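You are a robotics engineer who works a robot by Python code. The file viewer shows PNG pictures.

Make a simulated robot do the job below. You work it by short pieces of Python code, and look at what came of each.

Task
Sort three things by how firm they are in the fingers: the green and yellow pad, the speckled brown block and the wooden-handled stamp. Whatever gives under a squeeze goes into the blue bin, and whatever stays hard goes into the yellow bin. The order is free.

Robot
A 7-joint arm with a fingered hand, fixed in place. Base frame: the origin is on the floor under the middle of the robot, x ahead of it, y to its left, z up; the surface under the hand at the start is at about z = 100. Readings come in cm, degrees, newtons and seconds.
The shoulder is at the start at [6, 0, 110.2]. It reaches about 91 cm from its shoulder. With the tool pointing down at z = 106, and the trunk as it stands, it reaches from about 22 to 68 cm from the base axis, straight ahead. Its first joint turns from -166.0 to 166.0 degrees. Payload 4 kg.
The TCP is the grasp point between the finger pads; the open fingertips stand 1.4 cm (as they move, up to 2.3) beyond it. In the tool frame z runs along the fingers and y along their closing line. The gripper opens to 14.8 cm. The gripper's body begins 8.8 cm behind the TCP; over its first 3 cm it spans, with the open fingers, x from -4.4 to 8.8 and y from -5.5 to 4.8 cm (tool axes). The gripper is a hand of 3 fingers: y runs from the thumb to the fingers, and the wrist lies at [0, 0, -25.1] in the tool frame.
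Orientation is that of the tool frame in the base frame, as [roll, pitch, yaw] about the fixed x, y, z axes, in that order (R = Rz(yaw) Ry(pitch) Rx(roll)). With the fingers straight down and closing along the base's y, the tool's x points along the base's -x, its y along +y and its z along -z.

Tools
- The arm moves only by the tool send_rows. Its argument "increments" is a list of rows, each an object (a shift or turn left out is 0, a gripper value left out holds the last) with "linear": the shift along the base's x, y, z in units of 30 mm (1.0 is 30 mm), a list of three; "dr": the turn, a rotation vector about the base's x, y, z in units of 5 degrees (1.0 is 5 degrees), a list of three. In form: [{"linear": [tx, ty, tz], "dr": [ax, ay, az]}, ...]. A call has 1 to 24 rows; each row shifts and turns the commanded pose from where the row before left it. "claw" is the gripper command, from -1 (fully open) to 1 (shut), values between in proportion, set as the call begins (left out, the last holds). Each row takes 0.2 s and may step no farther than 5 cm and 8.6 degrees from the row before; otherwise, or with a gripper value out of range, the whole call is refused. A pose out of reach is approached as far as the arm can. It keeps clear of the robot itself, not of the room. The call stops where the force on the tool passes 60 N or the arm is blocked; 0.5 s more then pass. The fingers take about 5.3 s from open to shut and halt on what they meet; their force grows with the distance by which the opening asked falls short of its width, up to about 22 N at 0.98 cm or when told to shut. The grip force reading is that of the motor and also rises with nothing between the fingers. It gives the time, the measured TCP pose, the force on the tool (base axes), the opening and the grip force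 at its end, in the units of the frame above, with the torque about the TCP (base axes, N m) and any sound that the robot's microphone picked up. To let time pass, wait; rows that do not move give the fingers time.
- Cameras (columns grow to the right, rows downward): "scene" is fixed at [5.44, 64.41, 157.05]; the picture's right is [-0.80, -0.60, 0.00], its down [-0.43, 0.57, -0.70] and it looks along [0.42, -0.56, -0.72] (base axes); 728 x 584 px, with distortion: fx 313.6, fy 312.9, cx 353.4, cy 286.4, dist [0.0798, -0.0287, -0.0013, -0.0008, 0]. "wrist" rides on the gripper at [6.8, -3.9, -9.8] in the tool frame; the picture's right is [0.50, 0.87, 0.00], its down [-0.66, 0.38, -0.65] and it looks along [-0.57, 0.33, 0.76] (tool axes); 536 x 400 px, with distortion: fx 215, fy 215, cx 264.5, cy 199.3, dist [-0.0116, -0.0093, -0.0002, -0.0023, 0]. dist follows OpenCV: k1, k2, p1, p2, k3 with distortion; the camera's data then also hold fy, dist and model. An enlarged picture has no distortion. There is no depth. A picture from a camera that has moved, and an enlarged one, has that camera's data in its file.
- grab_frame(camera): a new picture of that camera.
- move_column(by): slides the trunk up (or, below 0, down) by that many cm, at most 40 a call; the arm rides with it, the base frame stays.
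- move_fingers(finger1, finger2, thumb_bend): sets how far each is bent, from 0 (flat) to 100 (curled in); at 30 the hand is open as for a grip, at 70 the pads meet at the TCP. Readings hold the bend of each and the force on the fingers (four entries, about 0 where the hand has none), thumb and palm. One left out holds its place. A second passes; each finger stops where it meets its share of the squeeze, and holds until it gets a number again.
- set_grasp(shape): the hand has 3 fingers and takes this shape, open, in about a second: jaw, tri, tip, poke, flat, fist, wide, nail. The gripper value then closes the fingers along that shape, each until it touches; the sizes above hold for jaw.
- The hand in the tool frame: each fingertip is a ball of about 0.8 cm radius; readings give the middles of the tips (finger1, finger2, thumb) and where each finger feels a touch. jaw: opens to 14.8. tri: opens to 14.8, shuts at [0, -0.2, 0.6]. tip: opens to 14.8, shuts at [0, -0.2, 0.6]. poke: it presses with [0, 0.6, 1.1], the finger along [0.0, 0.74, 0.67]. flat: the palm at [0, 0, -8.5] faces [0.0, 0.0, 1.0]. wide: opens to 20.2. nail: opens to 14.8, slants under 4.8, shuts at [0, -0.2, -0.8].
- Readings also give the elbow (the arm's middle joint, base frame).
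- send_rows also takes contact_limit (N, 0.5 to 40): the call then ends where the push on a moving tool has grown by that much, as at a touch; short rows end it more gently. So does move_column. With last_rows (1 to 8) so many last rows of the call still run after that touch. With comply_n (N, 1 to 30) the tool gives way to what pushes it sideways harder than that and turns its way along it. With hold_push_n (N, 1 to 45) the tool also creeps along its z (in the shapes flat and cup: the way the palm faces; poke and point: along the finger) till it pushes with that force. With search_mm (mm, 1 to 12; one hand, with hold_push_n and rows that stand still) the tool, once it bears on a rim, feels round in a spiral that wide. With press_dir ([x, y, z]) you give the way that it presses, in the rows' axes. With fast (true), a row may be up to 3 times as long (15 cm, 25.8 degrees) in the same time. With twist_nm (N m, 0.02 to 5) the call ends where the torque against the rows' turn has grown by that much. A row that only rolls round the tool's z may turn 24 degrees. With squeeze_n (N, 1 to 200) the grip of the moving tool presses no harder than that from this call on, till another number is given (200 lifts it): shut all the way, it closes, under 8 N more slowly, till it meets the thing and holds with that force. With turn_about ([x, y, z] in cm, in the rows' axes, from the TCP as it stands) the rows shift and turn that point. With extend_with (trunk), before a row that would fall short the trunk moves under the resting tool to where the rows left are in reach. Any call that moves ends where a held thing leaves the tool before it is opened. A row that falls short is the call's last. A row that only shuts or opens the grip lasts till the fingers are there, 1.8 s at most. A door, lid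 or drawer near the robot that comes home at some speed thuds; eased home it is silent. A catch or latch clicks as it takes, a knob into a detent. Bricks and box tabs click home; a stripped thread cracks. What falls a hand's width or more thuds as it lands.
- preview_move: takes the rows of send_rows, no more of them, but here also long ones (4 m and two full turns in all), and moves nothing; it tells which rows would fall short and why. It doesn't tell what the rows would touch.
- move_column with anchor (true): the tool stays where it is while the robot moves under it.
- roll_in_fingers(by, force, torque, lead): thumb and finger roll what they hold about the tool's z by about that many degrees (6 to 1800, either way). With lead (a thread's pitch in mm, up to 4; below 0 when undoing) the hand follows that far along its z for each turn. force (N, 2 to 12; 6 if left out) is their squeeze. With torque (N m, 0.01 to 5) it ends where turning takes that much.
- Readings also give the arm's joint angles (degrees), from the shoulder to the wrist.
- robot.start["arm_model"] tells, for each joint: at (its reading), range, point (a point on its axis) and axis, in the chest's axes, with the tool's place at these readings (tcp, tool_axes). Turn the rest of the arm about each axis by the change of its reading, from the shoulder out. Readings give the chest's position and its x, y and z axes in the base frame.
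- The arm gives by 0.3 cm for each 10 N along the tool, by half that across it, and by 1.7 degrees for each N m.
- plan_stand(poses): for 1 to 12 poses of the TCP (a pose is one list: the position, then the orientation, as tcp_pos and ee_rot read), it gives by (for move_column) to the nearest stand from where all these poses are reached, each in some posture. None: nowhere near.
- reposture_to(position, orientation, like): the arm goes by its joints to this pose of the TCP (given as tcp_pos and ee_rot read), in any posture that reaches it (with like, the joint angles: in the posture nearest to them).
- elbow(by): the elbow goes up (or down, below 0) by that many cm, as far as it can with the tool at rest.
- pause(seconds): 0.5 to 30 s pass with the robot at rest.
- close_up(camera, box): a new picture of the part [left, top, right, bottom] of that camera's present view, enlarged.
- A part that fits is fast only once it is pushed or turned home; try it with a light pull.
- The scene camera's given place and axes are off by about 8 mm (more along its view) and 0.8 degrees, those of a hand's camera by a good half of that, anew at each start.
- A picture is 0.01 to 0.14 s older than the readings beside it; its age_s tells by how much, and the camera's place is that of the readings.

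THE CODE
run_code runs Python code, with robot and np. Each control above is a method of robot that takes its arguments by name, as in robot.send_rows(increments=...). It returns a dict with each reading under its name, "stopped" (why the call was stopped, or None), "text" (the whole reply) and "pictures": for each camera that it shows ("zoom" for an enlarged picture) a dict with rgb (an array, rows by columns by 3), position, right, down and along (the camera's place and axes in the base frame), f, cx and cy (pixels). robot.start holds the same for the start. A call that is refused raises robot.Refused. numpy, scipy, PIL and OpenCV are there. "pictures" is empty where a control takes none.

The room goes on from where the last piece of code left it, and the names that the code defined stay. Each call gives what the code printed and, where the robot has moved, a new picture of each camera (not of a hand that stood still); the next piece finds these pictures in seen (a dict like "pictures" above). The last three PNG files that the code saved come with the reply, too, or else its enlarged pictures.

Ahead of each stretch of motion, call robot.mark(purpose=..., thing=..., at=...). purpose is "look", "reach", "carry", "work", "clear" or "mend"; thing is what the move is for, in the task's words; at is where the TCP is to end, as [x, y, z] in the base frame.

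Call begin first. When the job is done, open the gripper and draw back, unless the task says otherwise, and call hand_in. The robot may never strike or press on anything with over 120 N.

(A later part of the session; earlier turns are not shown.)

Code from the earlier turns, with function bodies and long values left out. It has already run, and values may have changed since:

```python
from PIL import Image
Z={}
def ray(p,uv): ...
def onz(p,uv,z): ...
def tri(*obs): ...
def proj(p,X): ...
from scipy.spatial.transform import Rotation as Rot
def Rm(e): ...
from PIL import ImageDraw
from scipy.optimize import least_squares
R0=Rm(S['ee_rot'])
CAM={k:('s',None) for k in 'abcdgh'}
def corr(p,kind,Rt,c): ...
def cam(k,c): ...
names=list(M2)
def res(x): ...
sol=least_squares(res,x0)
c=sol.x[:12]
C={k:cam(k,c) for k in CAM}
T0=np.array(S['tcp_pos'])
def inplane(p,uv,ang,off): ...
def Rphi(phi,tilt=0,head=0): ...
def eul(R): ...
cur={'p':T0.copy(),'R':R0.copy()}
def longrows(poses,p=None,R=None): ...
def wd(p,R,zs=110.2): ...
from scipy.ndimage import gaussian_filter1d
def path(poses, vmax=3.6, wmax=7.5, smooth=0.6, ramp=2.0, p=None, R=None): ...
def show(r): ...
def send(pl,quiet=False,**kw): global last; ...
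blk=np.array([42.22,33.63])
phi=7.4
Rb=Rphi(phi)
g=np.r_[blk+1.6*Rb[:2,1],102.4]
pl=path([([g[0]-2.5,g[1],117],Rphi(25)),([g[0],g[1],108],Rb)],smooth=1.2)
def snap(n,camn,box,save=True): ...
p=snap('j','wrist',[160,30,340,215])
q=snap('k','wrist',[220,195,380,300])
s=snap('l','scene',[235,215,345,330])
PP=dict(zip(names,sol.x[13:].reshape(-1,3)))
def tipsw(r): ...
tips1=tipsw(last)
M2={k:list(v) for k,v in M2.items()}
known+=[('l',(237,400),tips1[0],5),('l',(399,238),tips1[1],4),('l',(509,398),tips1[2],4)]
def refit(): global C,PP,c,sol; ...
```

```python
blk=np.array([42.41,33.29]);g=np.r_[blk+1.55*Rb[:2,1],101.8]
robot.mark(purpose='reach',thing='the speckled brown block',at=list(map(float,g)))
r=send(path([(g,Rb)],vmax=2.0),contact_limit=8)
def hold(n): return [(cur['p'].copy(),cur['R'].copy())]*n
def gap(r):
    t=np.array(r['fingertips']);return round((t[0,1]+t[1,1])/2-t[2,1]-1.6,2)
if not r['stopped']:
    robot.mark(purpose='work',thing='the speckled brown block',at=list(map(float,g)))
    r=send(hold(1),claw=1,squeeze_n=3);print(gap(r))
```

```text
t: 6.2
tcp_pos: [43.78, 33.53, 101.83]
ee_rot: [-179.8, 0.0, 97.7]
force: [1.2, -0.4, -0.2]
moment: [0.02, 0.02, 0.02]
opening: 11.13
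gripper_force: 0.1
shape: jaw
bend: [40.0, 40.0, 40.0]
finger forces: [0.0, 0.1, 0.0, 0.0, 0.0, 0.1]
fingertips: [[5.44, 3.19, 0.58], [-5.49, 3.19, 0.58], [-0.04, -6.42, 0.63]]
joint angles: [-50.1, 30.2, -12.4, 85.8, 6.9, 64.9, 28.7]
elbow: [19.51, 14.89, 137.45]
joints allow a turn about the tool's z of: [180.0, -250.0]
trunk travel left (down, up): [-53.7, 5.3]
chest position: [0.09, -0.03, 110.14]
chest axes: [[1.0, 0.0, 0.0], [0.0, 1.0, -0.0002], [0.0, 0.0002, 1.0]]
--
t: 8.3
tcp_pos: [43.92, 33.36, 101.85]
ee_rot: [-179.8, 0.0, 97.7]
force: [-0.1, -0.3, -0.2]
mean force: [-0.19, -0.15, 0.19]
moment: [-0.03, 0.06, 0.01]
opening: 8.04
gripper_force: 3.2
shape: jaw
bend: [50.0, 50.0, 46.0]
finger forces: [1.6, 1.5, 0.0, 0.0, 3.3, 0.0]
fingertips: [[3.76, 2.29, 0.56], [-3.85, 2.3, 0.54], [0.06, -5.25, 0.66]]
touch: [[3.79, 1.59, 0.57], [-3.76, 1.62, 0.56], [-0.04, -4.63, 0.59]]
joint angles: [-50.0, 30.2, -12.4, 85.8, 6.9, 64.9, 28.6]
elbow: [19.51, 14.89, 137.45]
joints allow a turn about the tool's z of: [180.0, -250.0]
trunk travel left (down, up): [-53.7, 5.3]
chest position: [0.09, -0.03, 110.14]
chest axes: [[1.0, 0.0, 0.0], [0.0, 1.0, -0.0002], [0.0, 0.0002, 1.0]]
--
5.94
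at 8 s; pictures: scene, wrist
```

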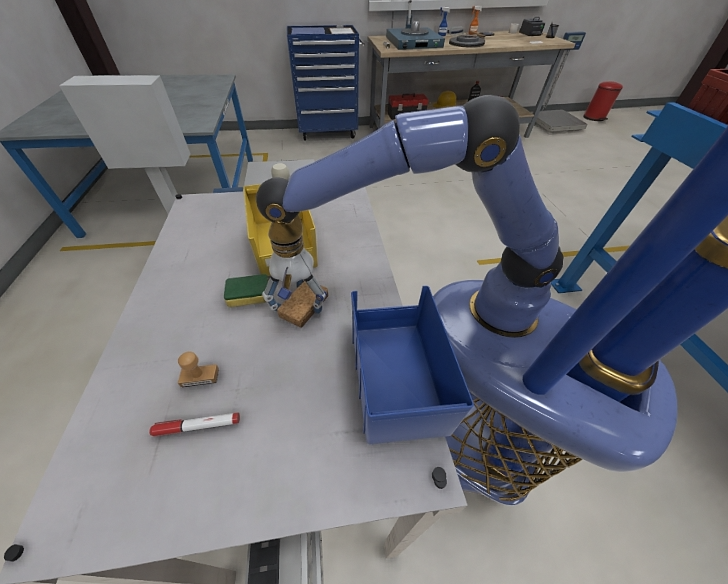

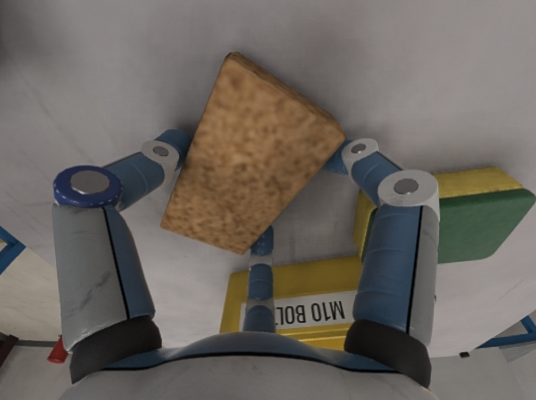

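```python
snap('b3','wrist',[130,40,390,270])
r=send(hold(5),claw=1,squeeze_n=15);print(gap(r))
snap('b15','wrist',[130,40,390,270]);
```

```text
t: 9.8
tcp_pos: [43.93, 33.37, 101.84]
ee_rot: [-179.8, 0.0, 97.7]
force: [0.9, -0.5, 0.3]
mean force: [0.16, 0.1, -0.02]
moment: [0.04, -0.01, 0.0]
opening: 7.18
gripper_force: 15.1
shape: jaw
bend: [57.0, 57.0, 46.0]
finger forces: [10.6, 10.4, 0.0, 0.0, 21.0, 0.0]
fingertips: [[2.57, 1.83, 0.43], [-2.62, 1.89, 0.46], [0.04, -5.27, 0.55]]
touch: [[2.6, 1.41, 0.39], [-2.61, 1.42, 0.45], [0.01, -4.86, 0.58]]
joint angles: [-50.0, 30.1, -12.4, 85.9, 6.9, 64.8, 28.6]
elbow: [19.51, 14.89, 137.45]
joints allow a turn about the tool's z of: [180.0, -250.0]
trunk travel left (down, up): [-53.7, 5.3]
chest position: [0.1, -0.03, 110.14]
chest axes: [[1.0, 0.0, -0.0001], [0.0, 1.0, -0.0002], [0.0001, 0.0002, 1.0]]
--
5.53
at 10 s; pictures: scene, wrist, z_b3.png, z_b15.png
```

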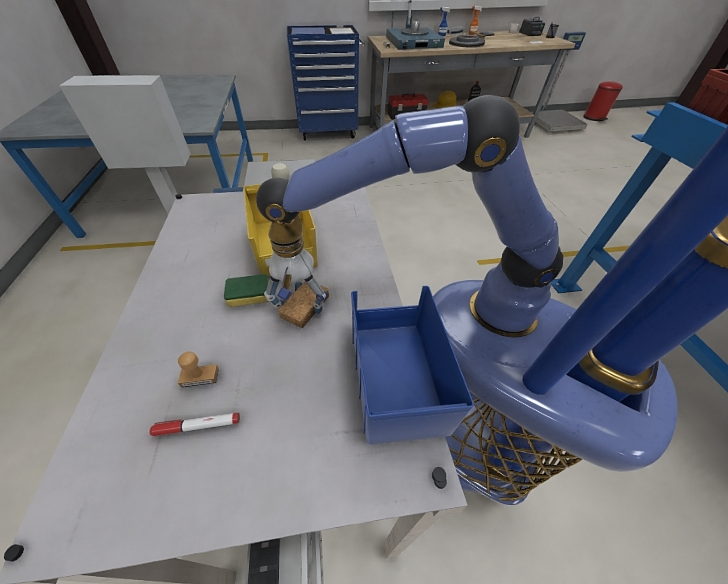

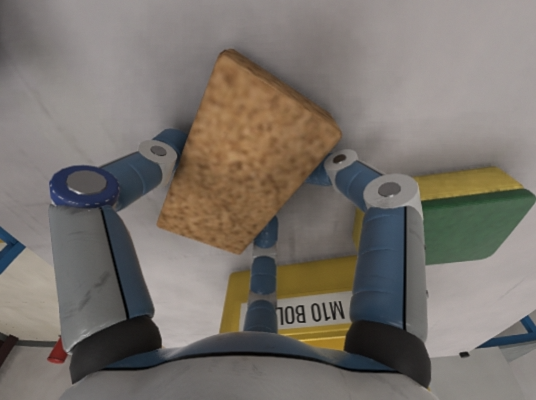

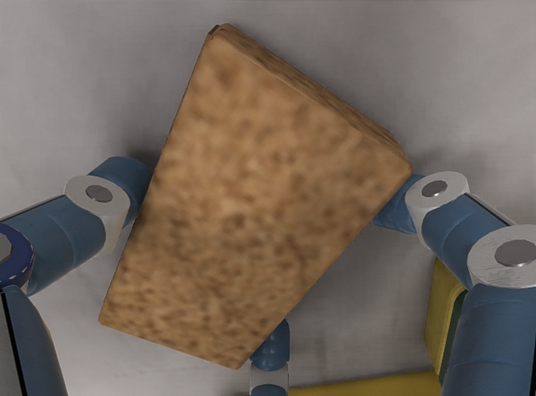

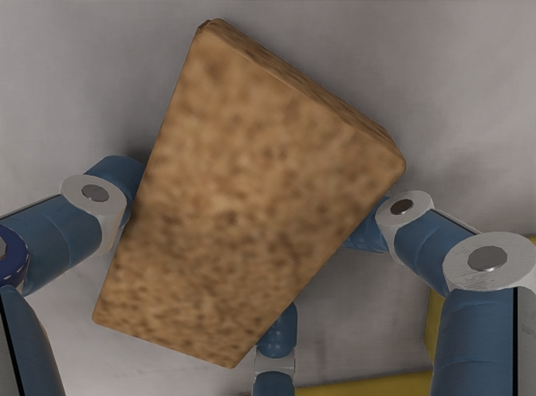

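```python
print('yellow top front left',tri((C['c'],(187,353)),(C['e'],(147,389))))
YT=np.array([onz(C['c'],uv,112.1) for uv in[(184,355),(509,305),(433,70),(165,104)]]);print(YT)
print('front bottom',onz(C['c'],(520,491),99.85),onz(C['k'],(52,135),99.85),onz(C['e'],(188,258),99.85))
print('lip',tri((C['c'],(238,443)),(C['e'],(160,316)),(C['k'],(469,236))),tri((C['c'],(492,402)),(C['k'],(48,291))))
print('posts',onz(C['c'],(211,353),112.1),onz(C['c'],(485,308),112.1))
print('floor back',onz(C['c'],(226,289),100.15),onz(C['c'],(446,256),100.15),tri((C['c'],(226,289)),(C['k'],(433,367))))
print('ledge',onz(C['c'],(182,124),111.3),onz(C['c'],(427,92),111.3))
yf=(YT[0]+YT[1])[:2]/2;yb=(YT[2]+YT[3])[:2]/2;ya=(yb-yf)/np.linalg.norm(yb-yf);yl=np.array([-ya[1],ya[0]])
print(yf,yb,np.linalg.norm(yb-yf),np.linalg.norm(YT[0]-YT[1]),np.degrees(np.arctan2(ya[1],ya[0])))
def ysl(X): return np.array([(X[:2]-yf)@ya,(X[:2]-yf)@yl,X[2]])
for X in [onz(C['c'],(226,289),100.15),onz(C['c'],(446,256),100.15),onz(C['c'],(182,124),111.3),onz(C['c'],(427,92),111.3),tri((C['c'],(238,443)),(C['k'],(469,236)))[0],tri((C['c'],(492,402)),(C['k'],(48,291)))[0]]:print(ysl(X))
T0_,R0_=T0,R0
T0=np.array(last['tcp_pos']);R0=Rm(last['ee_rot'])
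Wn=corr(seen['wrist'],'w',R0,c)
print('f1',inplane(Wn,(389,190),30,1.1),inplane(Wn,(341,158),30,.95),'thumb',inplane(Wn,(86,182),-90,1.1),inplane(Wn,(158,150),-90,.95))
T0,R0=T0_,R0_
for n,uvs in[('b3',[(217,27),(411,168),(238,369),(98,322)]),('b15',[(208,21),(406,168),(232,368),(92,320)])]:
    X=np.array([onz(C[n],uv,102.37) for uv in uvs]);print(n,X.mean(0),np.linalg.norm(X-np.roll(X,1,0),axis=1))
```

```text
yellow top front left (array([ 57.67,  32.84, 112.16]), np.float64(0.04579268431148891))
[[ 57.8   32.95 112.1 ]
 [ 48.43  21.17 112.1 ]
 [ 66.91   6.91 112.1 ]
 [ 76.23  18.67 112.1 ]]
front bottom [48.95 21.31 99.85] [48.91 21.48 99.85] [57.66 32.49 99.85]
lip (array([ 57.08,  32.01, 106.51]), np.float64(0.06997646231461778)) (array([ 48.99,  22.52, 106.79]), np.float64(0.01925076467317413))
posts [ 56.93  32.11 112.1 ] [ 49.18  22.03 112.1 ]
floor back [ 75.06  18.72 100.15] [ 66.69   8.09 100.15] (array([ 73.83,  19.6 , 101.15]), np.float64(0.08022023369083649))
ledge [ 75.03  18.72 111.3 ] [ 66.54   7.94 111.3 ]
[53.12 27.06] [71.57 12.79] 23.32186083798307 15.051153858113578 -37.71339915469055
[ 22.46   6.83 100.15]
[ 22.34  -6.7  100.15]
[ 22.44   6.81 111.3 ]
[ 22.31  -6.92 111.3 ]
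[ -0.09   6.3  106.61]
[ -0.49  -6.11 106.79]
f1 (array([ 5.79, -4.74]), np.float64(0.0369)) (array([ 4.95, -1.8 ]), np.float64(0.0474)) thumb (array([ 6.5, -4.8]), np.float64(0.0402)) (array([ 5.47, -1.56]), np.float64(0.0503))
b3 [ 42.74  33.1  102.37] [11.31  6.03 11.05  6.2 ]
b15 [ 42.54  33.06 102.37] [11.29  6.12 11.03  6.16]
at 10 s; pictures: none, as the robot has not moved
```

```python
def Y(s,l,z): return np.r_[yf+s*ya+l*yl,z]
phiY=np.degrees(np.arctan2(yl[1],yl[0]));RY=Rphi(phiY)
pl=path([([g[0],g[1],106],Rb),(Y(-7,1.0,114.5),Rphi(44)),(Y(3,1.4,114.8),RY),(Y(8.3,1.4,110.8),RY)],smooth=0.9)
print(len(pl),max(wd(*q) for q in pl));pv=robot.preview_move(increments=longrows(pl))['text'];print(pv)
for q,_ in pl:print(ysl(q))
if pv.startswith('every'):
    robot.mark(purpose='carry',thing='the speckled brown block',at=list(map(float,Y(8.3,1.4,102.2))))
    r=send(pl,squeeze_n=8);print(gap(r))
    snap('m','scene',[215,165,345,300]);
```

```text
13 64.47590482867064
every row is in reach
fingertips at the last pose, as now bent (base frame): [[59.7, 26.1, 110.6], [63.8, 22.9, 110.6], [57.4, 18.8, 110.4]]
[-11.15  -0.51 102.58]
[-10.96  -0.44 104.8 ]
[-10.44  -0.25 107.17]
[ -9.68   0.03 109.02]
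[ -8.85   0.32 110.72]
[ -7.92   0.62 112.35]
[ -6.49   0.89 113.69]
[ -4.04   1.09 114.4 ]
[ -0.84   1.24 114.55]
[  2.43   1.34 114.08]
[  5.45   1.39 112.72]
[  7.6   1.4 111.3]
[  8.3   1.4 110.8]
t: 12.0
tcp_pos: [51.45, 29.87, 114.58]
ee_rot: [-179.8, -0.3, 136.8]
force: [0.9, -0.1, -0.5]
moment: [0.0, -0.01, 0.01]
opening: 4.03
gripper_force: 0.1
shape: jaw
bend: [60.0, 61.0, 58.0]
finger forces: [0.0, 0.0, 0.0, 0.0, 0.1, 0.1]
fingertips: [[2.23, 1.28, 0.55], [-2.23, 1.31, 0.58], [0.07, -2.99, 0.54]]
joint angles: [-36.0, 34.7, -5.6, 55.0, 3.4, 90.6, -15.2]
elbow: [24.18, 12.8, 135.81]
joints allow a turn about the tool's z of: [200.0, -170.0]
trunk travel left (down, up): [-53.7, 5.3]
chest position: [0.08, -0.02, 110.14]
chest axes: [[1.0, 0.0001, 0.0001], [-0.0001, 1.0, -0.0002], [-0.0001, 0.0002, 1.0]]
heard: thud
stopped in row 9: the held thing left the tool; the commanded pose is now the measured one
--
2.68
at 12 s; pictures: scene, wrist, z_m.png
```

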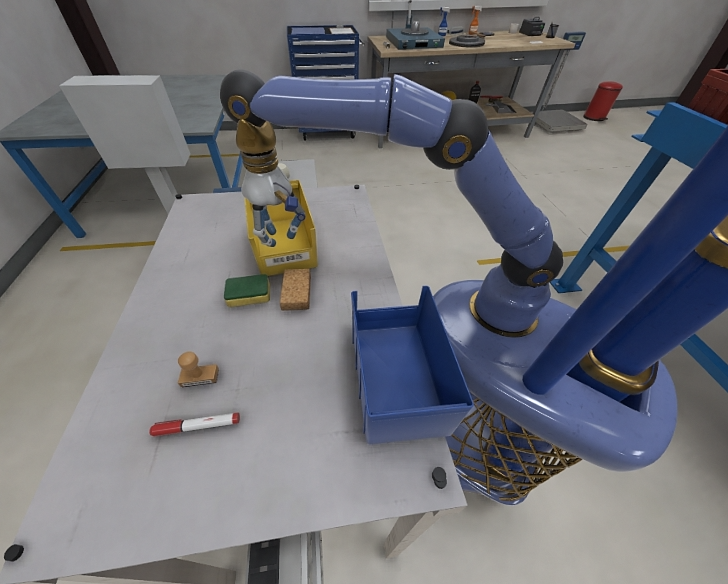

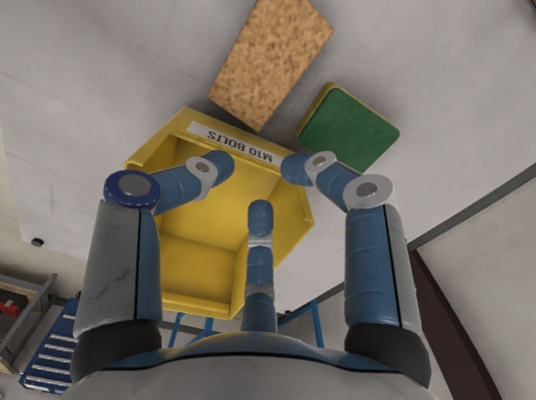

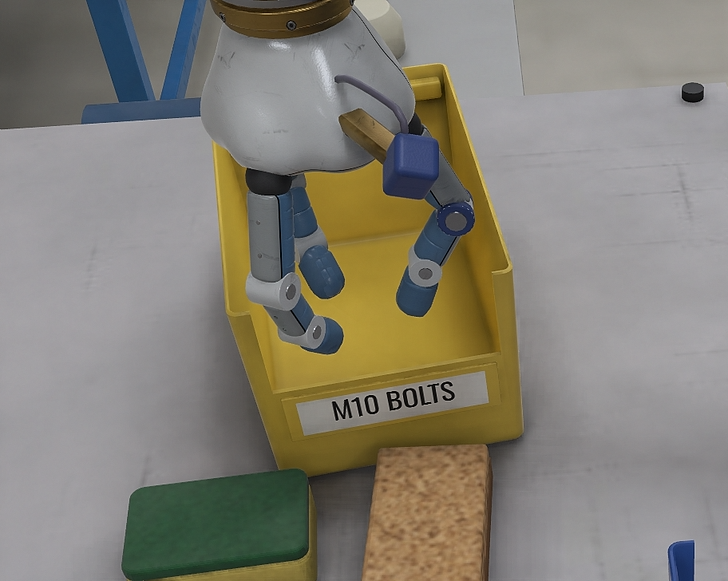

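```python
snap('n','scene',[210,255,340,345]);snap('o','wrist',[195,0,410,180]);
for n in['lblTR','lblBR','lblBL','lblTL']:print(n,proj(C['n'],PP[n]),proj(C['o'],PP[n]))
```

```text
lblTR [549.68  15.2 ] [ 14.13 289.51]
lblBR [555.01  57.06] [ 28.96 269.1 ]
lblBL [314.02 100.35] [226.1  349.51]
lblTL [302.82  58.94] [229.98 373.54]
at 13 s; pictures: z_n.png, z_o.png
```

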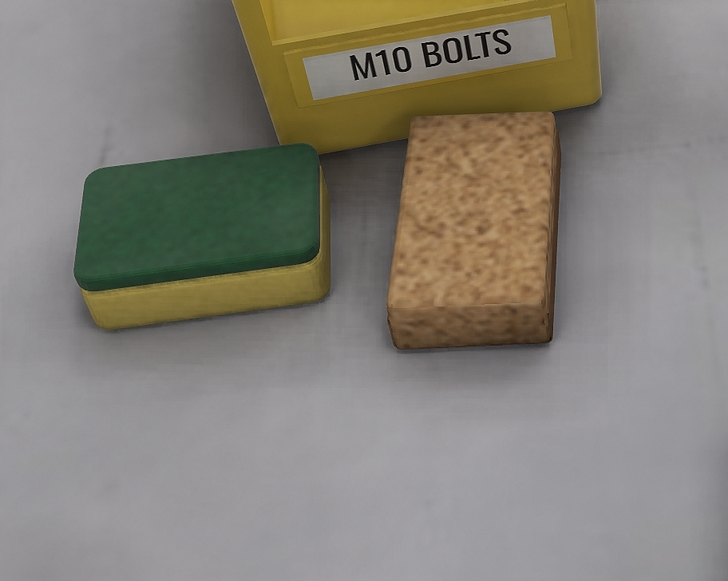

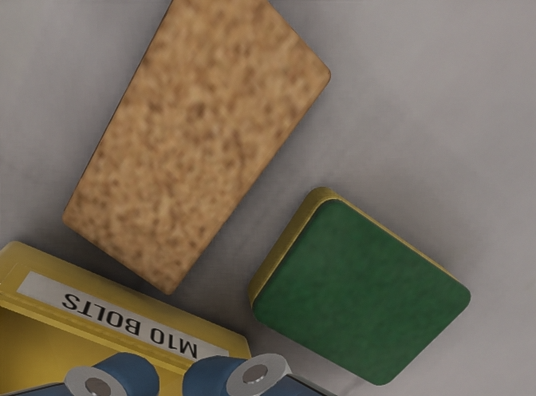

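```python
Bs=np.array([onz(C['n'],uv,102.37) for uv in[(411,116),(555,111),(545,305),(387,307)]]);print(Bs,Bs.mean(0))
Bw=np.array([onz(C['o'],uv,102.37) for uv in[(170,295),(62,220),(332,76)]]);print(Bw,(Bw[1]+Bw[2])/2)
for a,b in[((411,116),(170,295)),((555,111),(62,220)),((387,307),(332,76))]:print(tri((C['n'],a),(C['o'],b)))
def ang(v):return np.degrees(np.arctan2(v[1],v[0]))
print(ang(Bs[3]-Bs[0]),ang(Bs[2]-Bs[1]),ang(Bw[2]-Bw[0]),ang(Bw[0]-Bw[1]))
Pw=np.array([onz(C['o'],uv,102.85) for uv in[(249,311),(329,195),(476,294),(386,391)]]);print(Pw,Pw.mean(0),np.linalg.norm(Pw-np.roll(Pw,1,0),axis=1),ang(Pw[2]-Pw[1]),ang(Pw[3]-Pw[0]))
print([ysl(x) for x in Bs]);print([ysl(x) for x in Pw]);print([ysl(t) for t in tipsw(last)],ysl(cur['p']))
```

```text
[[ 52.96  28.91 102.37]
 [ 48.17  24.93 102.37]
 [ 41.01  33.38 102.37]
 [ 45.89  37.18 102.37]] [ 47.01  31.1  102.37]
[[ 52.89  29.11 102.37]
 [ 48.25  25.18 102.37]
 [ 45.87  37.38 102.37]] [ 47.06  31.28 102.37]
(array([ 52.74,  29.12, 102.66]), np.float64(0.040652785471158845))
(array([ 48.16,  25.1 , 102.45]), np.float64(0.12272449092236842))
(array([ 45.81,  37.3 , 102.56]), np.float64(0.05900740427292817))
130.5148785983271 130.2858137978708 130.30070904927598 40.21207848965345
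[[ 54.47  32.89 102.85]
 [ 49.94  37.04 102.85]
 [ 56.22  44.01 102.85]
 [ 61.28  39.95 102.85]] [ 55.48  38.47 102.85] [9.81 6.14 9.38 6.49] 47.97901611728993 45.97700363863679
[array([ -1.26,   1.37, 102.37]), array([ -2.61,  -4.71, 102.37]), array([-13.45,  -2.4 , 102.37]), array([-11.9 ,   3.59, 102.37])]
[array([ -2.5 ,   5.44, 102.85]), array([ -8.62,   5.95, 102.85]), array([ -7.92,  15.31, 102.85]), array([ -1.42,  15.19, 102.85])]
[array([ -5.14,   2.69, 114.04]), array([ -0.7 ,   2.29, 113.98]), array([ -3.4 ,  -1.77, 114.05])] [ -3.04   1.21 114.58]
at 13 s; pictures: none, as the robot has not moved
```

```python
W0=C['W']
for b,m,d_,a in[(30,(421,185),(407,130),30),(30,(90,184),(104,127),-90),(40,(427,185),(390,138),30),(40,(74,182),(134,141),-90),(46,(89,182),(160,151),-90),(50,(405,186),(358,149),30),(58,(134,187),(199,166),-90),(60,(367,189),(319,160),30)]:
    print(b,a,inplane(W0,m,a,1.1)[0],inplane(W0,d_,a,.95)[0])
def fj(b):
    bs=[30,40,46,50,60,70]
    return [np.array([4.0,-8.7]),np.array([np.interp(b,bs,[6.7,6.9,6.6,6.3,5.2,4.0]),-4.8]),np.array([np.interp(b,bs,[7.9,7.0,6.2,5.7,3.9,2.3]),-1.6]),np.array([8.2-.185*(b-30),0.6])]
def handsph(bends):
    out=[]
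    for b,a in zip(bends,(30,150,-90)):
        e=np.array([np.cos(np.radians(a)),np.sin(np.radians(a)),0]);n=np.array([-e[1],e[0],0]);J=[j[0]*e+[0,0,j[1]] for j in fj(b)]
        for i in range(3):
            for t in np.linspace(0,1,6): out.append(np.r_[J[i]*(1-t)+J[i+1]*t,0.92])
        for j,rad,hw in((J[1],.87,1.1),(J[2],.75,.95)):
            for th in np.linspace(0,2*np.pi,12,endpoint=False):
                for s_ in(-1,1): out.append(np.r_[j+rad*(np.cos(th)*e+np.sin(th)*np.array([0,0,1]))+s_*hw*n,0])
        out.append(np.r_[3.3*e+[0,0,-10.3],1.7])
    out.append([0,0,-13,4.7]);out.append([0,0,-19,4]);out.append([0,0,-25,5])
    e=np.array([.866,-.5,0])
    for r_,z_,rad in((8.0,-10.4,1.1),(8.9,-11.5,1.9),(6,-11.5,1)): out.append(np.r_[r_*e+[0,0,z_],rad])
    return np.array(out)
def box(cxy,a,hx,hy,z0,z1): return (np.r_[cxy[:2],(z0+z1)/2],Rot.from_euler('z',a,degrees=True).as_matrix(),np.array([hx,hy,(z1-z0)/2]))
def binboxes(f,a,L=23.3,W=15.05,top=112.25):
    l=np.array([-a[1],a[0]]);A=ang(a);B={}
    for sg in(-1,1):
        B[f'side{sg}']=box(f+a*L/2+l*sg*(W/2-.25),A,L/2,.3,99.85,top);B[f'post{sg}']=box(f+a*.2+l*sg*(W/2-.6),A,.3,.6,99.85,top)
    B['lip']=box(f+a*.1,A,.55,W/2,99.85,106.8);B['back']=box(f+a*(L-.4),A,.4,W/2,99.85,top);B['ledge']=box(f+a*(L-.9),A,.9,W/2,109.8,111.6)
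    return B
def clear(p,R,sph,B):
    X=p+sph[:,:3]@R.T;o={}
    for k,(cc,Q,h) in B.items():
        d=np.abs((X-cc)@Q)-h;o[k]=float(np.min(np.linalg.norm(np.maximum(d,0),axis=1)+np.minimum(d.max(1),0)-sph[:,3]))
    return o
def pclear(pl,sph,B,n=4):
    o={};p0,R0_=cur['p'],cur['R']
    for i,(p,R) in enumerate(pl):
        for t in(.33,.66,1):
            Ri=Rot.from_rotvec(t*Rot.from_matrix(R@R0_.T).as_rotvec()).as_matrix()@R0_
            for k,v in clear(p0+(p-p0)*t,Ri,sph,B).items():
                if k not in o or v<o[k][0]:o[k]=(round(v,2),i)
        p0,R0_=p,R
    return sorted(o.items(),key=lambda x:x[1])[:n]
YB={'y'+k:v for k,v in binboxes(yf,ya).items()}
padc=np.array([55.4,38.38]);blk=np.array([47.0,31.2])
OB=dict(YB,pad=box(padc,46,4.85,3.15,99.85,102.9),blk=box(blk,130.3,5.47,3.1,99.85,102.4),table=box(np.array([40,40]),0,60,60,90,99.85))
Rb=Rphi(40.3)
for sh in(1.0,1.3,1.6):
    g=np.r_[blk+2.25*Rb[:2,1]+sh*Rb[:2,0],101.65]
    print(sh,sorted([(round(v,2),k) for k,v in clear(g,Rb,handsph([49,49,37]),OB).items()])[:4])
```

```text
30 30 [ 6.36 -5.04] [ 7.39 -1.92]
30 -90 [ 6.41 -5.06] [ 7.63 -1.93]
40 30 [ 6.48 -5.12] [ 6.73 -1.94]
40 -90 [ 6.76 -5.19] [ 6.47 -1.99]
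46 -90 [ 6.47 -5.  ] [ 5.46 -1.89]
50 30 [ 5.99 -4.85] [ 5.49 -1.72]
58 -90 [ 5.37 -4.53] [ 3.76 -1.74]
60 30 [ 4.98 -4.37] [ 3.8  -1.22]
1.0 [(0.2, 'ylip'), (0.28, 'table'), (0.49, 'pad'), (0.57, 'blk')]
1.3 [(0.28, 'table'), (0.34, 'pad'), (0.5, 'ylip'), (0.57, 'blk')]
1.6 [(0.22, 'pad'), (0.28, 'table'), (0.57, 'blk'), (0.79, 'ylip')]
at 13 s; pictures: none, as the robot has not moved
```

```python
def fj(b):
    bs=[30,40,46,50,60,70]
    return [np.array([4.0,-8.7]),np.array([np.interp(b,bs,[6.6,6.75,6.4,6.1,5.1,4.0]),-4.8]),np.array([np.interp(b,bs,[7.7,6.7,6.0,5.5,3.8,2.3]),-1.6]),np.array([8.2-.185*(b-30),0.6])]
g=np.r_[blk+2.3*Rb[:2,1]+1.25*Rb[:2,0],101.65]
pl=path([(g+[0,0,11.5],Rb),(g+[0,0,4],Rb)],vmax=3,smooth=.5)
print(pclear(pl+[(g,Rb)],handsph([50,50,37]),OB))
robot.mark(purpose='mend',thing='the speckled brown block',at=list(map(float,g)))
r=robot.move_fingers(finger1=50,finger2=50,thumb_bend=37);last=r;print(r['t'],r['bend'],r['fingertips'])
r=send(pl,squeeze_n=12)
snap('p','scene',[225,225,345,325]);
```

```text
[('table', (0.28, 7)), ('pad', (0.34, 7)), ('blk', (0.53, 7)), ('ylip', (0.7, 7))]
14.4 [64.0, 65.0, 61.0] [[1.6, 0.85, 0.54], [-1.42, 0.85, 0.59], [0.05, -3.78, 1.11]]
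t: 16.4
tcp_pos: [48.06, 33.54, 105.56]
ee_rot: [-179.8, -0.1, 130.4]
force: [-0.2, 0.5, -0.4]
moment: [0.03, -0.02, 0.03]
opening: 8.73
gripper_force: 0.1
shape: fingers
bend: [50.0, 50.0, 38.0]
finger forces: [0.1, 0.0, 0.0, 0.0, 0.0, 0.1]
fingertips: [[3.97, 2.18, 0.62], [-3.86, 2.22, 0.59], [-0.02, -7.22, 0.56]]
joint angles: [-41.9, 33.9, -5.4, 72.4, 3.2, 74.0, -3.8]
elbow: [22.21, 14.41, 136.24]
joints allow a turn about the tool's z of: [200.0, -190.0]
trunk travel left (down, up): [-53.7, 5.3]
chest position: [0.09, -0.04, 110.14]
chest axes: [[1.0, 0.0, 0.0], [0.0, 1.0, -0.0001], [0.0, 0.0001, 1.0]]
--
at 16 s; pictures: scene, wrist, z_p.png
```

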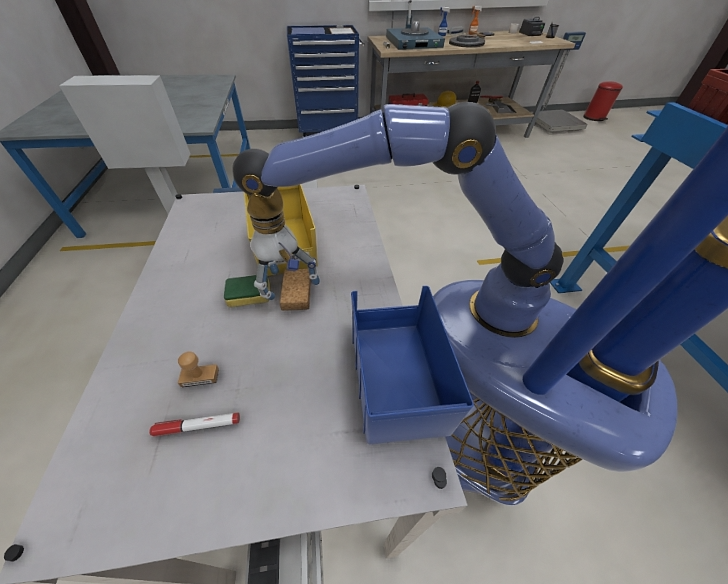

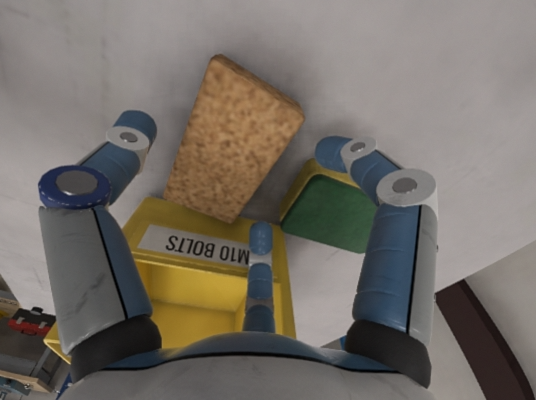

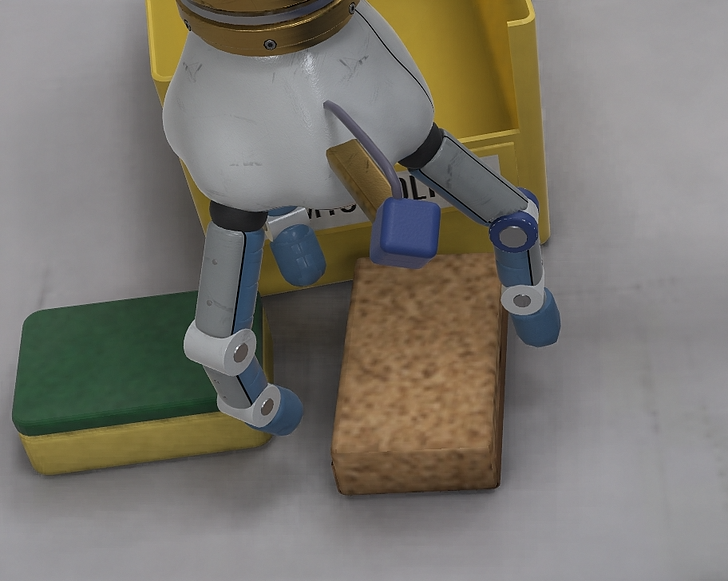

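```python
p=snap('q','wrist',[100,40,400,270],save=False)
im=Image.fromarray(p['rgb']).resize((1072,792),Image.LANCZOS);d=ImageDraw.Draw(im)
def drawbox(d,p,B,sc=2,col='red'):
    cc,Q,h=B
    pts=[tuple(sc*(proj(p,cc+Q@(h*np.array(s_)))+.5)-.5) for s_ in[(1,1,1),(1,-1,1),(-1,-1,1),(-1,1,1)]]
    d.polygon(pts,outline=col)
drawbox(d,p,OB['blk']);drawbox(d,p,OB['pad'])
for t in tipsw(last):
    for z,col in((t[2],'white'),(102.4,'cyan')):
        u,v=2*proj(p,[t[0],t[1],z]);d.ellipse([u-4,v-4,u+4,v+4],fill=col)
im.save('q.png')
```

```text
at 16 s; pictures: q.png
```

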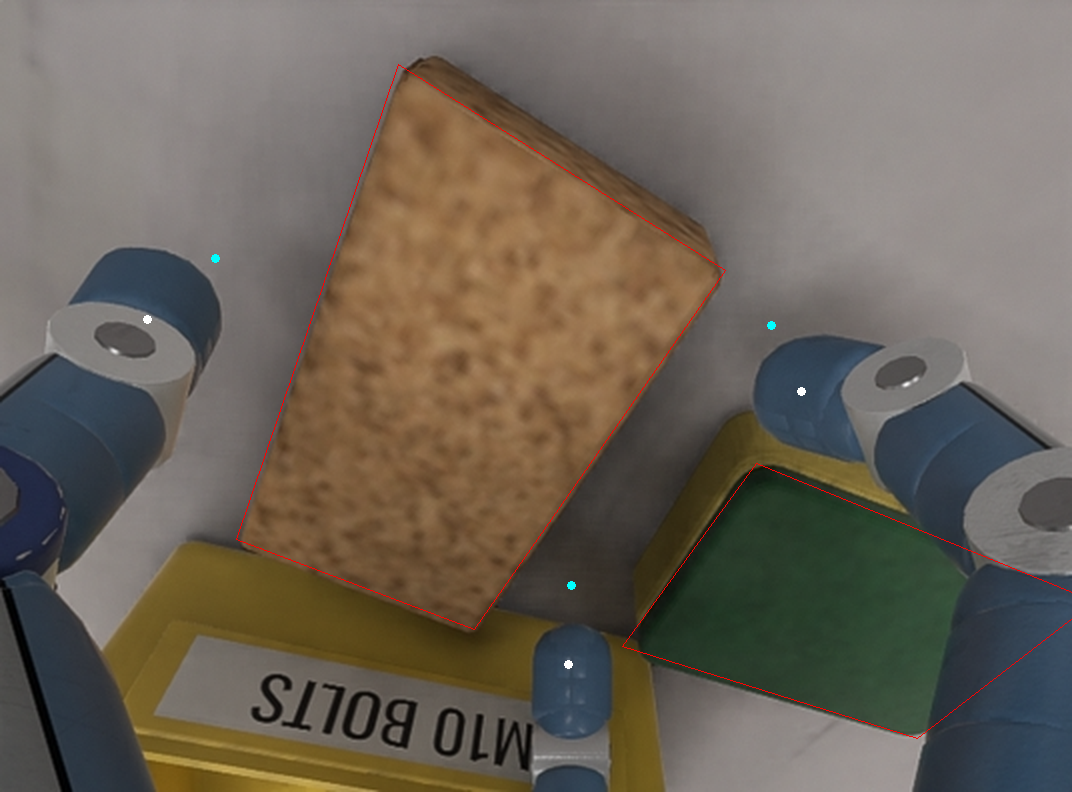

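```python
r=send(path([(g,Rb)],vmax=2.0),contact_limit=6,quiet=True);print(r['stopped'],r['tcp_pos'],r['bend'],r['fingertips'],r['finger forces'])
if not r['stopped']:
    r=robot.move_fingers(finger1=60,finger2=60,thumb_bend=53);last=r;show(r);print(gap(r))
```

```text
None [47.96, 33.65, 101.57] [50.0, 50.0, 38.0] [[3.97, 2.18, 0.62], [-3.86, 2.22, 0.59], [-0.02, -7.22, 0.56]] [0.0, 0.0, 0.0, 0.0, 0.1, 0.0]
t: 19.7
tcp_pos: [47.95, 33.64, 101.6]
ee_rot: [-180.0, -0.1, 130.3]
force: [-0.8, 0.3, 2.9]
mean force: [-0.24, -0.29, 0.79]
moment: [-0.01, -0.03, 0.03]
opening: 6.53
gripper_force: 11.0
shape: fingers
bend: [52.0, 52.0, 49.0]
finger forces: [6.0, 5.8, 0.0, 0.0, 10.8, 0.0]
fingertips: [[3.33, 2.39, 0.75], [-3.29, 2.34, 0.71], [0.01, -5.01, 0.68]]
touch: [[3.32, 1.81, 0.83], [-3.29, 1.78, 0.85], [0.05, -4.4, 0.69]]
joint angles: [-41.9, 35.4, -5.0, 76.8, 3.2, 68.1, -3.8]
elbow: [22.91, 14.77, 135.27]
trunk travel left (down, up): [-53.7, 5.3]
chest position: [0.07, -0.05, 110.14]
chest axes: [[1.0, 0.0, 0.0001], [0.0, 1.0, 0.0], [-0.0001, 0.0, 1.0]]
--
5.78
at 20 s; pictures: scene, wrist
```

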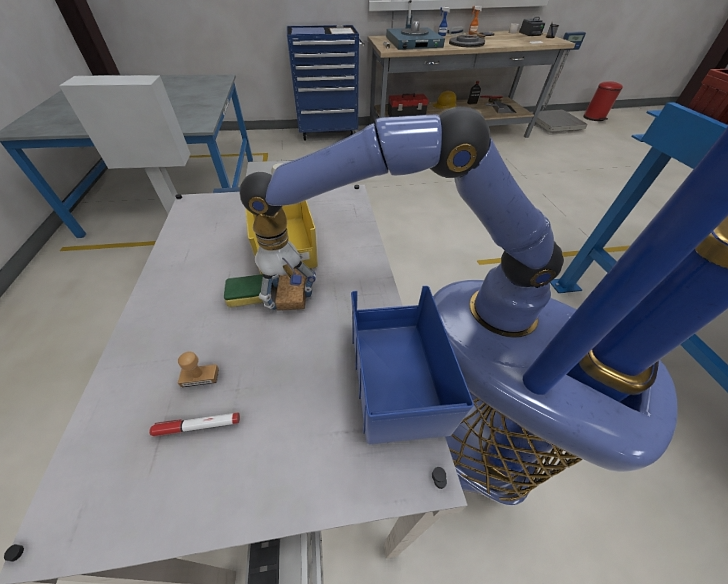

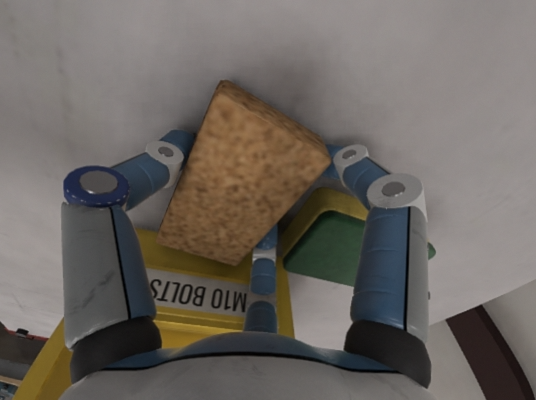

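```python
snap('r0','wrist',[130,60,390,280])
robot.mark(purpose='carry',thing='the speckled brown block',at=list(map(float,Y(8.3,1.4,102.0))))
r=send(path([(g+np.r_[-0.6*ya,3.0],Rb)],vmax=2.0));print(gap(r))
snap('r1','wrist',[130,60,390,280]);
```

```text
t: 20.9
tcp_pos: [47.41, 34.01, 104.72]
ee_rot: [-179.8, -0.1, 130.4]
force: [0.1, 0.5, -0.3]
moment: [0.01, 0.01, -0.04]
opening: 6.53
gripper_force: 10.3
shape: fingers
bend: [52.0, 52.0, 50.0]
finger forces: [5.5, 4.9, 0.0, 0.1, 10.5, 0.0]
fingertips: [[3.33, 2.39, 0.75], [-3.35, 2.39, 0.77], [-0.04, -4.9, 0.72]]
touch: [[3.25, 1.76, 0.71], [-3.31, 1.79, 0.79], [-0.01, -4.46, 0.71]]
joint angles: [-42.3, 33.9, -4.9, 73.8, 2.9, 72.6, -3.0]
elbow: [22.15, 14.42, 136.12]
joints allow a turn about the tool's z of: [200.0, -200.0]
trunk travel left (down, up): [-53.7, 5.3]
chest position: [0.1, -0.03, 110.14]
chest axes: [[1.0, 0.0, 0.0], [0.0, 1.0, -0.0002], [0.0, 0.0002, 1.0]]
--
5.69
at 21 s; pictures: scene, wrist, z_r0.png, z_r1.png
```

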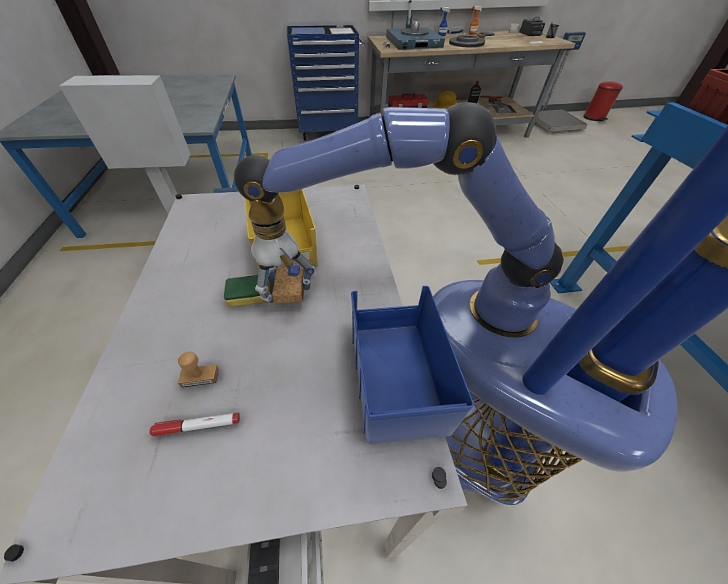

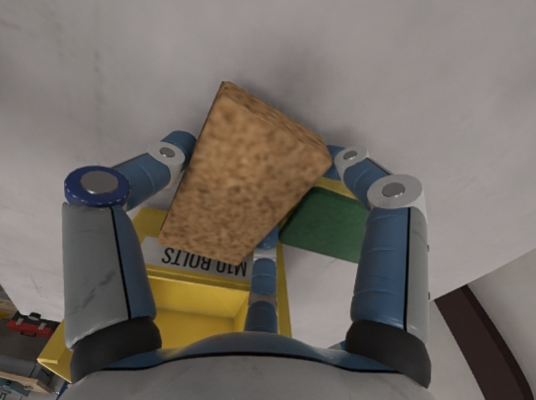

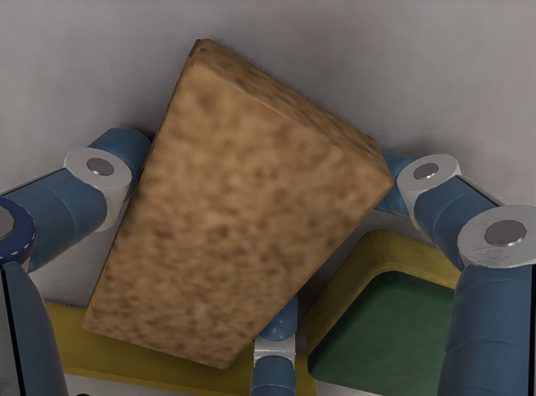

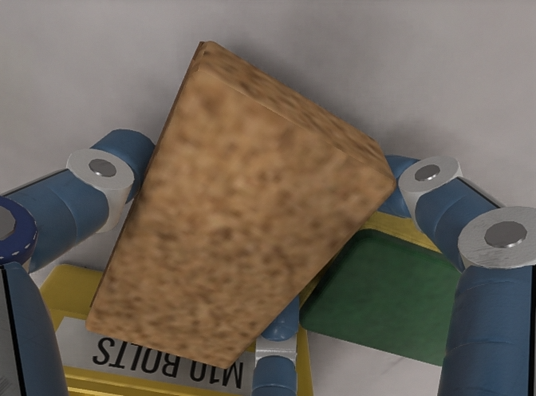

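```python
def boxpts(cx,cy,hx,hy,z0,z1):
    return np.array([[cx+a*hx,cy+b*hy,z,0] for a in np.linspace(-1,1,7) for b in np.linspace(-1,1,5) for z in(z0,z1)])
held=np.r_[handsph([51,51,47]),boxpts(-1.25,-1.33,5.47,3.1,-.8,1.8)]
OB2={k:v for k,v in OB.items() if k!='blk'}
pl=path([(Y(-8.6,1.5,110.8),Rphi(49)),(Y(7.8,1.35,111.3),RY),(Y(7.8,1.35,105),RY)],vmax=2.6,smooth=.7)
print(len(pl),max(wd(*q) for q in pl),pclear(pl,held,OB2,6));pv=robot.preview_move(increments=longrows(pl))['text'];print(pv)
print(sorted([(round(v,2),k) for k,v in clear(Y(7.8,1.35,102),RY,handsph([49,49,41]),OB2).items()])[:5])
```

```text
14 63.70847552697275 [('ypost-1', (1.0, 7)), ('yside-1', (1.08, 13)), ('ypost1', (1.09, 8)), ('ylip', (1.15, 2)), ('yside1', (1.24, 13)), ('pad', (1.51, 0))]
every row is in reach
fingertips at the last pose, as now bent (base frame): [[59.0, 27.2, 104.3], [64.2, 23.2, 104.3], [57.1, 19.4, 104.3]]
[(0.5, 'ylip'), (0.63, 'table'), (0.71, 'yside-1'), (1.15, 'yside1'), (1.56, 'ypost-1')]
at 21 s; pictures: scene, wrist
```

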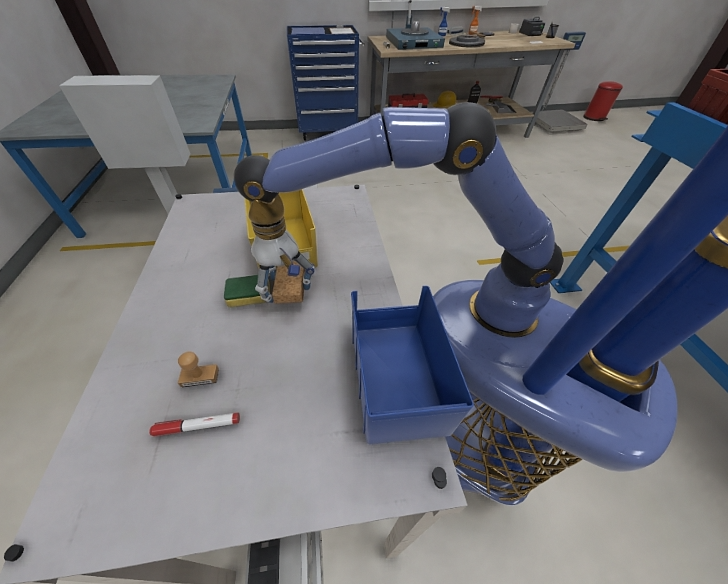

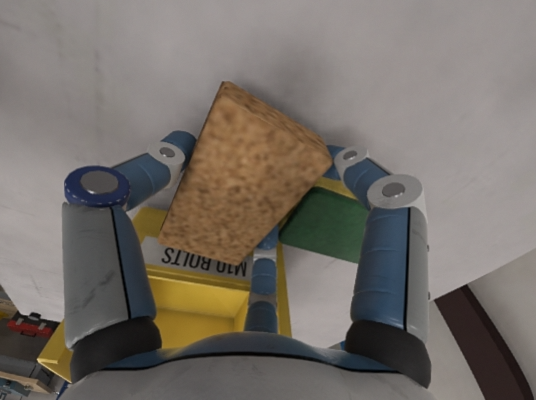

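```python
pl=path([(Y(-8.8,1.5,111),Rphi(49)),(Y(7.9,1.45,111.5),RY),(Y(7.9,1.45,104.5),RY)],vmax=2.6,smooth=.7)
print(pclear(pl,held,OB2,6))
robot.mark(purpose='carry',thing='the speckled brown block',at=list(map(float,Y(7.9,1.45,101.9))))
r=send(pl)
if not r['stopped']:
    r=send([(Y(7.9,1.45,z),RY) for z in(103.5,102.8,102.3,102.0,101.75)],contact_limit=3)
snap('s','scene',[215,165,345,300]);
```

```text
[('ypost1', (1.06, 8)), ('ypost-1', (1.11, 7)), ('yside1', (1.14, 13)), ('yside-1', (1.18, 11)), ('ylip', (1.28, 2)), ('pad', (1.52, 0))]
t: 24.1
tcp_pos: [60.23, 23.4, 104.29]
ee_rot: [179.9, 0.1, 142.0]
force: [-0.2, -0.5, 0.1]
moment: [0.0, 0.02, 0.0]
opening: 6.53
gripper_force: 9.9
shape: fingers
bend: [52.0, 52.0, 50.0]
finger forces: [5.6, 4.9, 0.1, 0.0, 10.5, 0.0]
fingertips: [[3.33, 2.39, 0.75], [-3.35, 2.39, 0.77], [-0.04, -4.9, 0.72]]
touch: [[3.31, 1.91, 0.7], [-3.26, 1.81, 0.66], [0.02, -4.39, 0.7]]
joint angles: [-24.8, 45.3, -3.2, 54.5, 2.3, 80.1, -29.8]
elbow: [30.19, 10.9, 131.03]
joints allow a turn about the tool's z of: [220.0, -150.0]
trunk travel left (down, up): [-53.7, 5.3]
chest position: [0.11, -0.03, 110.14]
chest axes: [[1.0, 0.0, -0.0002], [0.0, 1.0, -0.0002], [0.0002, 0.0002, 1.0]]
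--
t: 26.0
tcp_pos: [60.25, 23.26, 102.22]
ee_rot: [179.8, 0.1, 142.0]
force: [-0.4, 0.7, 0.8]
moment: [0.03, 0.0, 0.02]
opening: 6.53
gripper_force: 10.7
shape: fingers
bend: [52.0, 52.0, 50.0]
finger forces: [5.9, 5.0, 0.1, 0.1, 10.7, 0.0]
fingertips: [[3.27, 2.46, 0.7], [-3.35, 2.39, 0.77], [-0.04, -4.9, 0.72]]
touch: [[3.32, 1.84, 0.78], [-3.35, 1.8, 0.75], [0.04, -4.31, 0.67]]
joint angles: [-24.7, 45.7, -3.1, 57.7, 2.2, 76.5, -29.8]
elbow: [30.41, 10.75, 131.04]
joints allow a turn about the tool's z of: [220.0, -160.0]
trunk travel left (down, up): [-53.7, 5.3]
chest position: [0.1, -0.04, 110.14]
chest axes: [[1.0, 0.0, 0.0], [0.0, 1.0, -0.0001], [0.0, 0.0001, 1.0]]
stopped in row 5: the force on the tool changed by as much as was asked; the commanded pose now lies on the row's line, as far along as the tool got
--
at 26 s; pictures: scene, wrist, z_s.png
```

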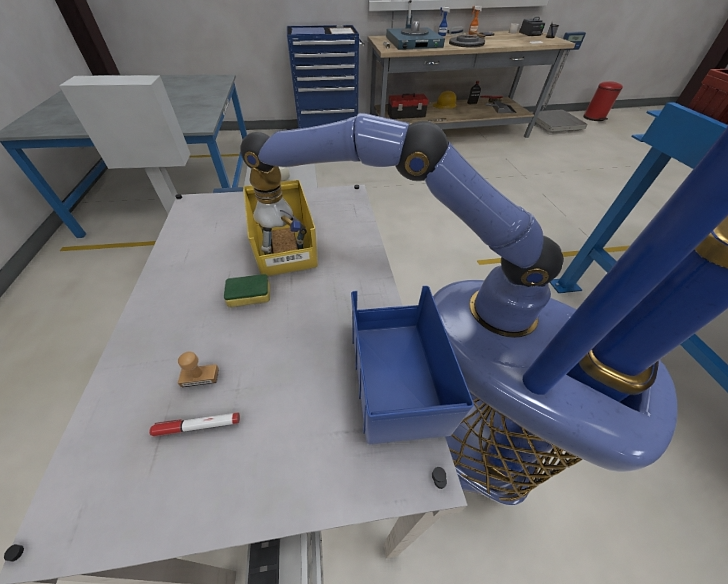

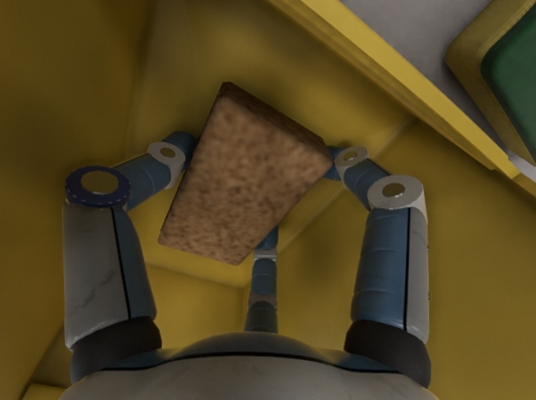

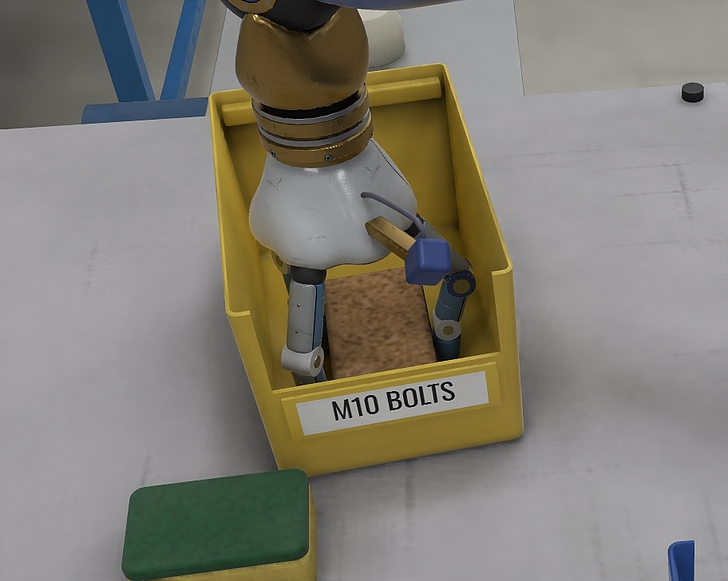

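```python
OB['blk']=box(Y(7.9+1.25,1.4-1.3,0),ang(ya),5.47,3.1,100.4,102.95)
Rp=Rphi(136,2,46)
gp=np.r_[padc+2.05*Rp[:2,1]+0.15*np.array([.695,.719]),101.8]
pl=path([(Y(7.9,1.75,110.8),RY),(Y(-6,1.9,111),Rphi(58)),(Y(-10.5,6,109),Rphi(105,3,46)),(gp+np.r_[-0.4*ya,4.2],Rphi(136,4,46))],vmax=3.2,smooth=.7)
sph=handsph([46,46,39])
pc=pclear(pl,sph,OB,7);print(len(pl),max(wd(*q) for q in pl),pc)
print(sorted([(round(v,2),k) for k,v in clear(gp,Rp,sph,OB).items()])[:5])
pv=robot.preview_move(increments=longrows(pl))['text'];print(pv)
robot.mark(purpose='clear',thing='the speckled brown block',at=list(map(float,Y(7.9,1.75,110.8))))
r=robot.move_fingers(finger1=46,finger2=46,thumb_bend=41);last=r;show(r)
```

```text
20 64.0305790607186 [('ypost1', (-0.18, 8)), ('blk', (-0.15, 0)), ('yside1', (0.26, 7)), ('ypost-1', (0.48, 6)), ('ylip', (0.52, 17)), ('yside-1', (0.62, 0)), ('table', (1.08, 0))]
[(0.27, 'table'), (0.42, 'pad'), (1.06, 'yside1'), (1.11, 'ylip'), (1.11, 'ypost1')]
every row is in reach
fingertips at the last pose, as now bent (base frame): [[49.7, 39.7, 104.9], [54.3, 44.3, 105.4], [57.3, 36.8, 105.2]]
t: 27.3
tcp_pos: [60.26, 23.26, 102.19]
ee_rot: [179.9, 0.2, 142.0]
force: [0.1, 0.3, 0.8]
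mean force: [-0.17, -0.03, 0.58]
moment: [0.05, -0.01, -0.02]
opening: 9.09
gripper_force: 0.4
shape: fingers
bend: [45.0, 47.0, 41.0]
finger forces: [0.0, 0.7, 0.0, 0.0, 0.0, 0.1]
fingertips: [[4.39, 3.12, 0.67], [-4.06, 2.96, 0.81], [0.03, -6.62, 0.56]]
touch: [-, [-4.49, 2.58, 1.75], -]
joint angles: [-24.8, 45.7, -3.1, 57.7, 2.2, 76.5, -29.8]
elbow: [30.41, 10.75, 131.04]
trunk travel left (down, up): [-53.7, 5.3]
chest position: [0.1, -0.04, 110.14]
chest axes: [[1.0, 0.0, -0.0001], [0.0, 1.0, -0.0001], [0.0001, 0.0001, 1.0]]
--
at 27 s; pictures: scene, wrist
```

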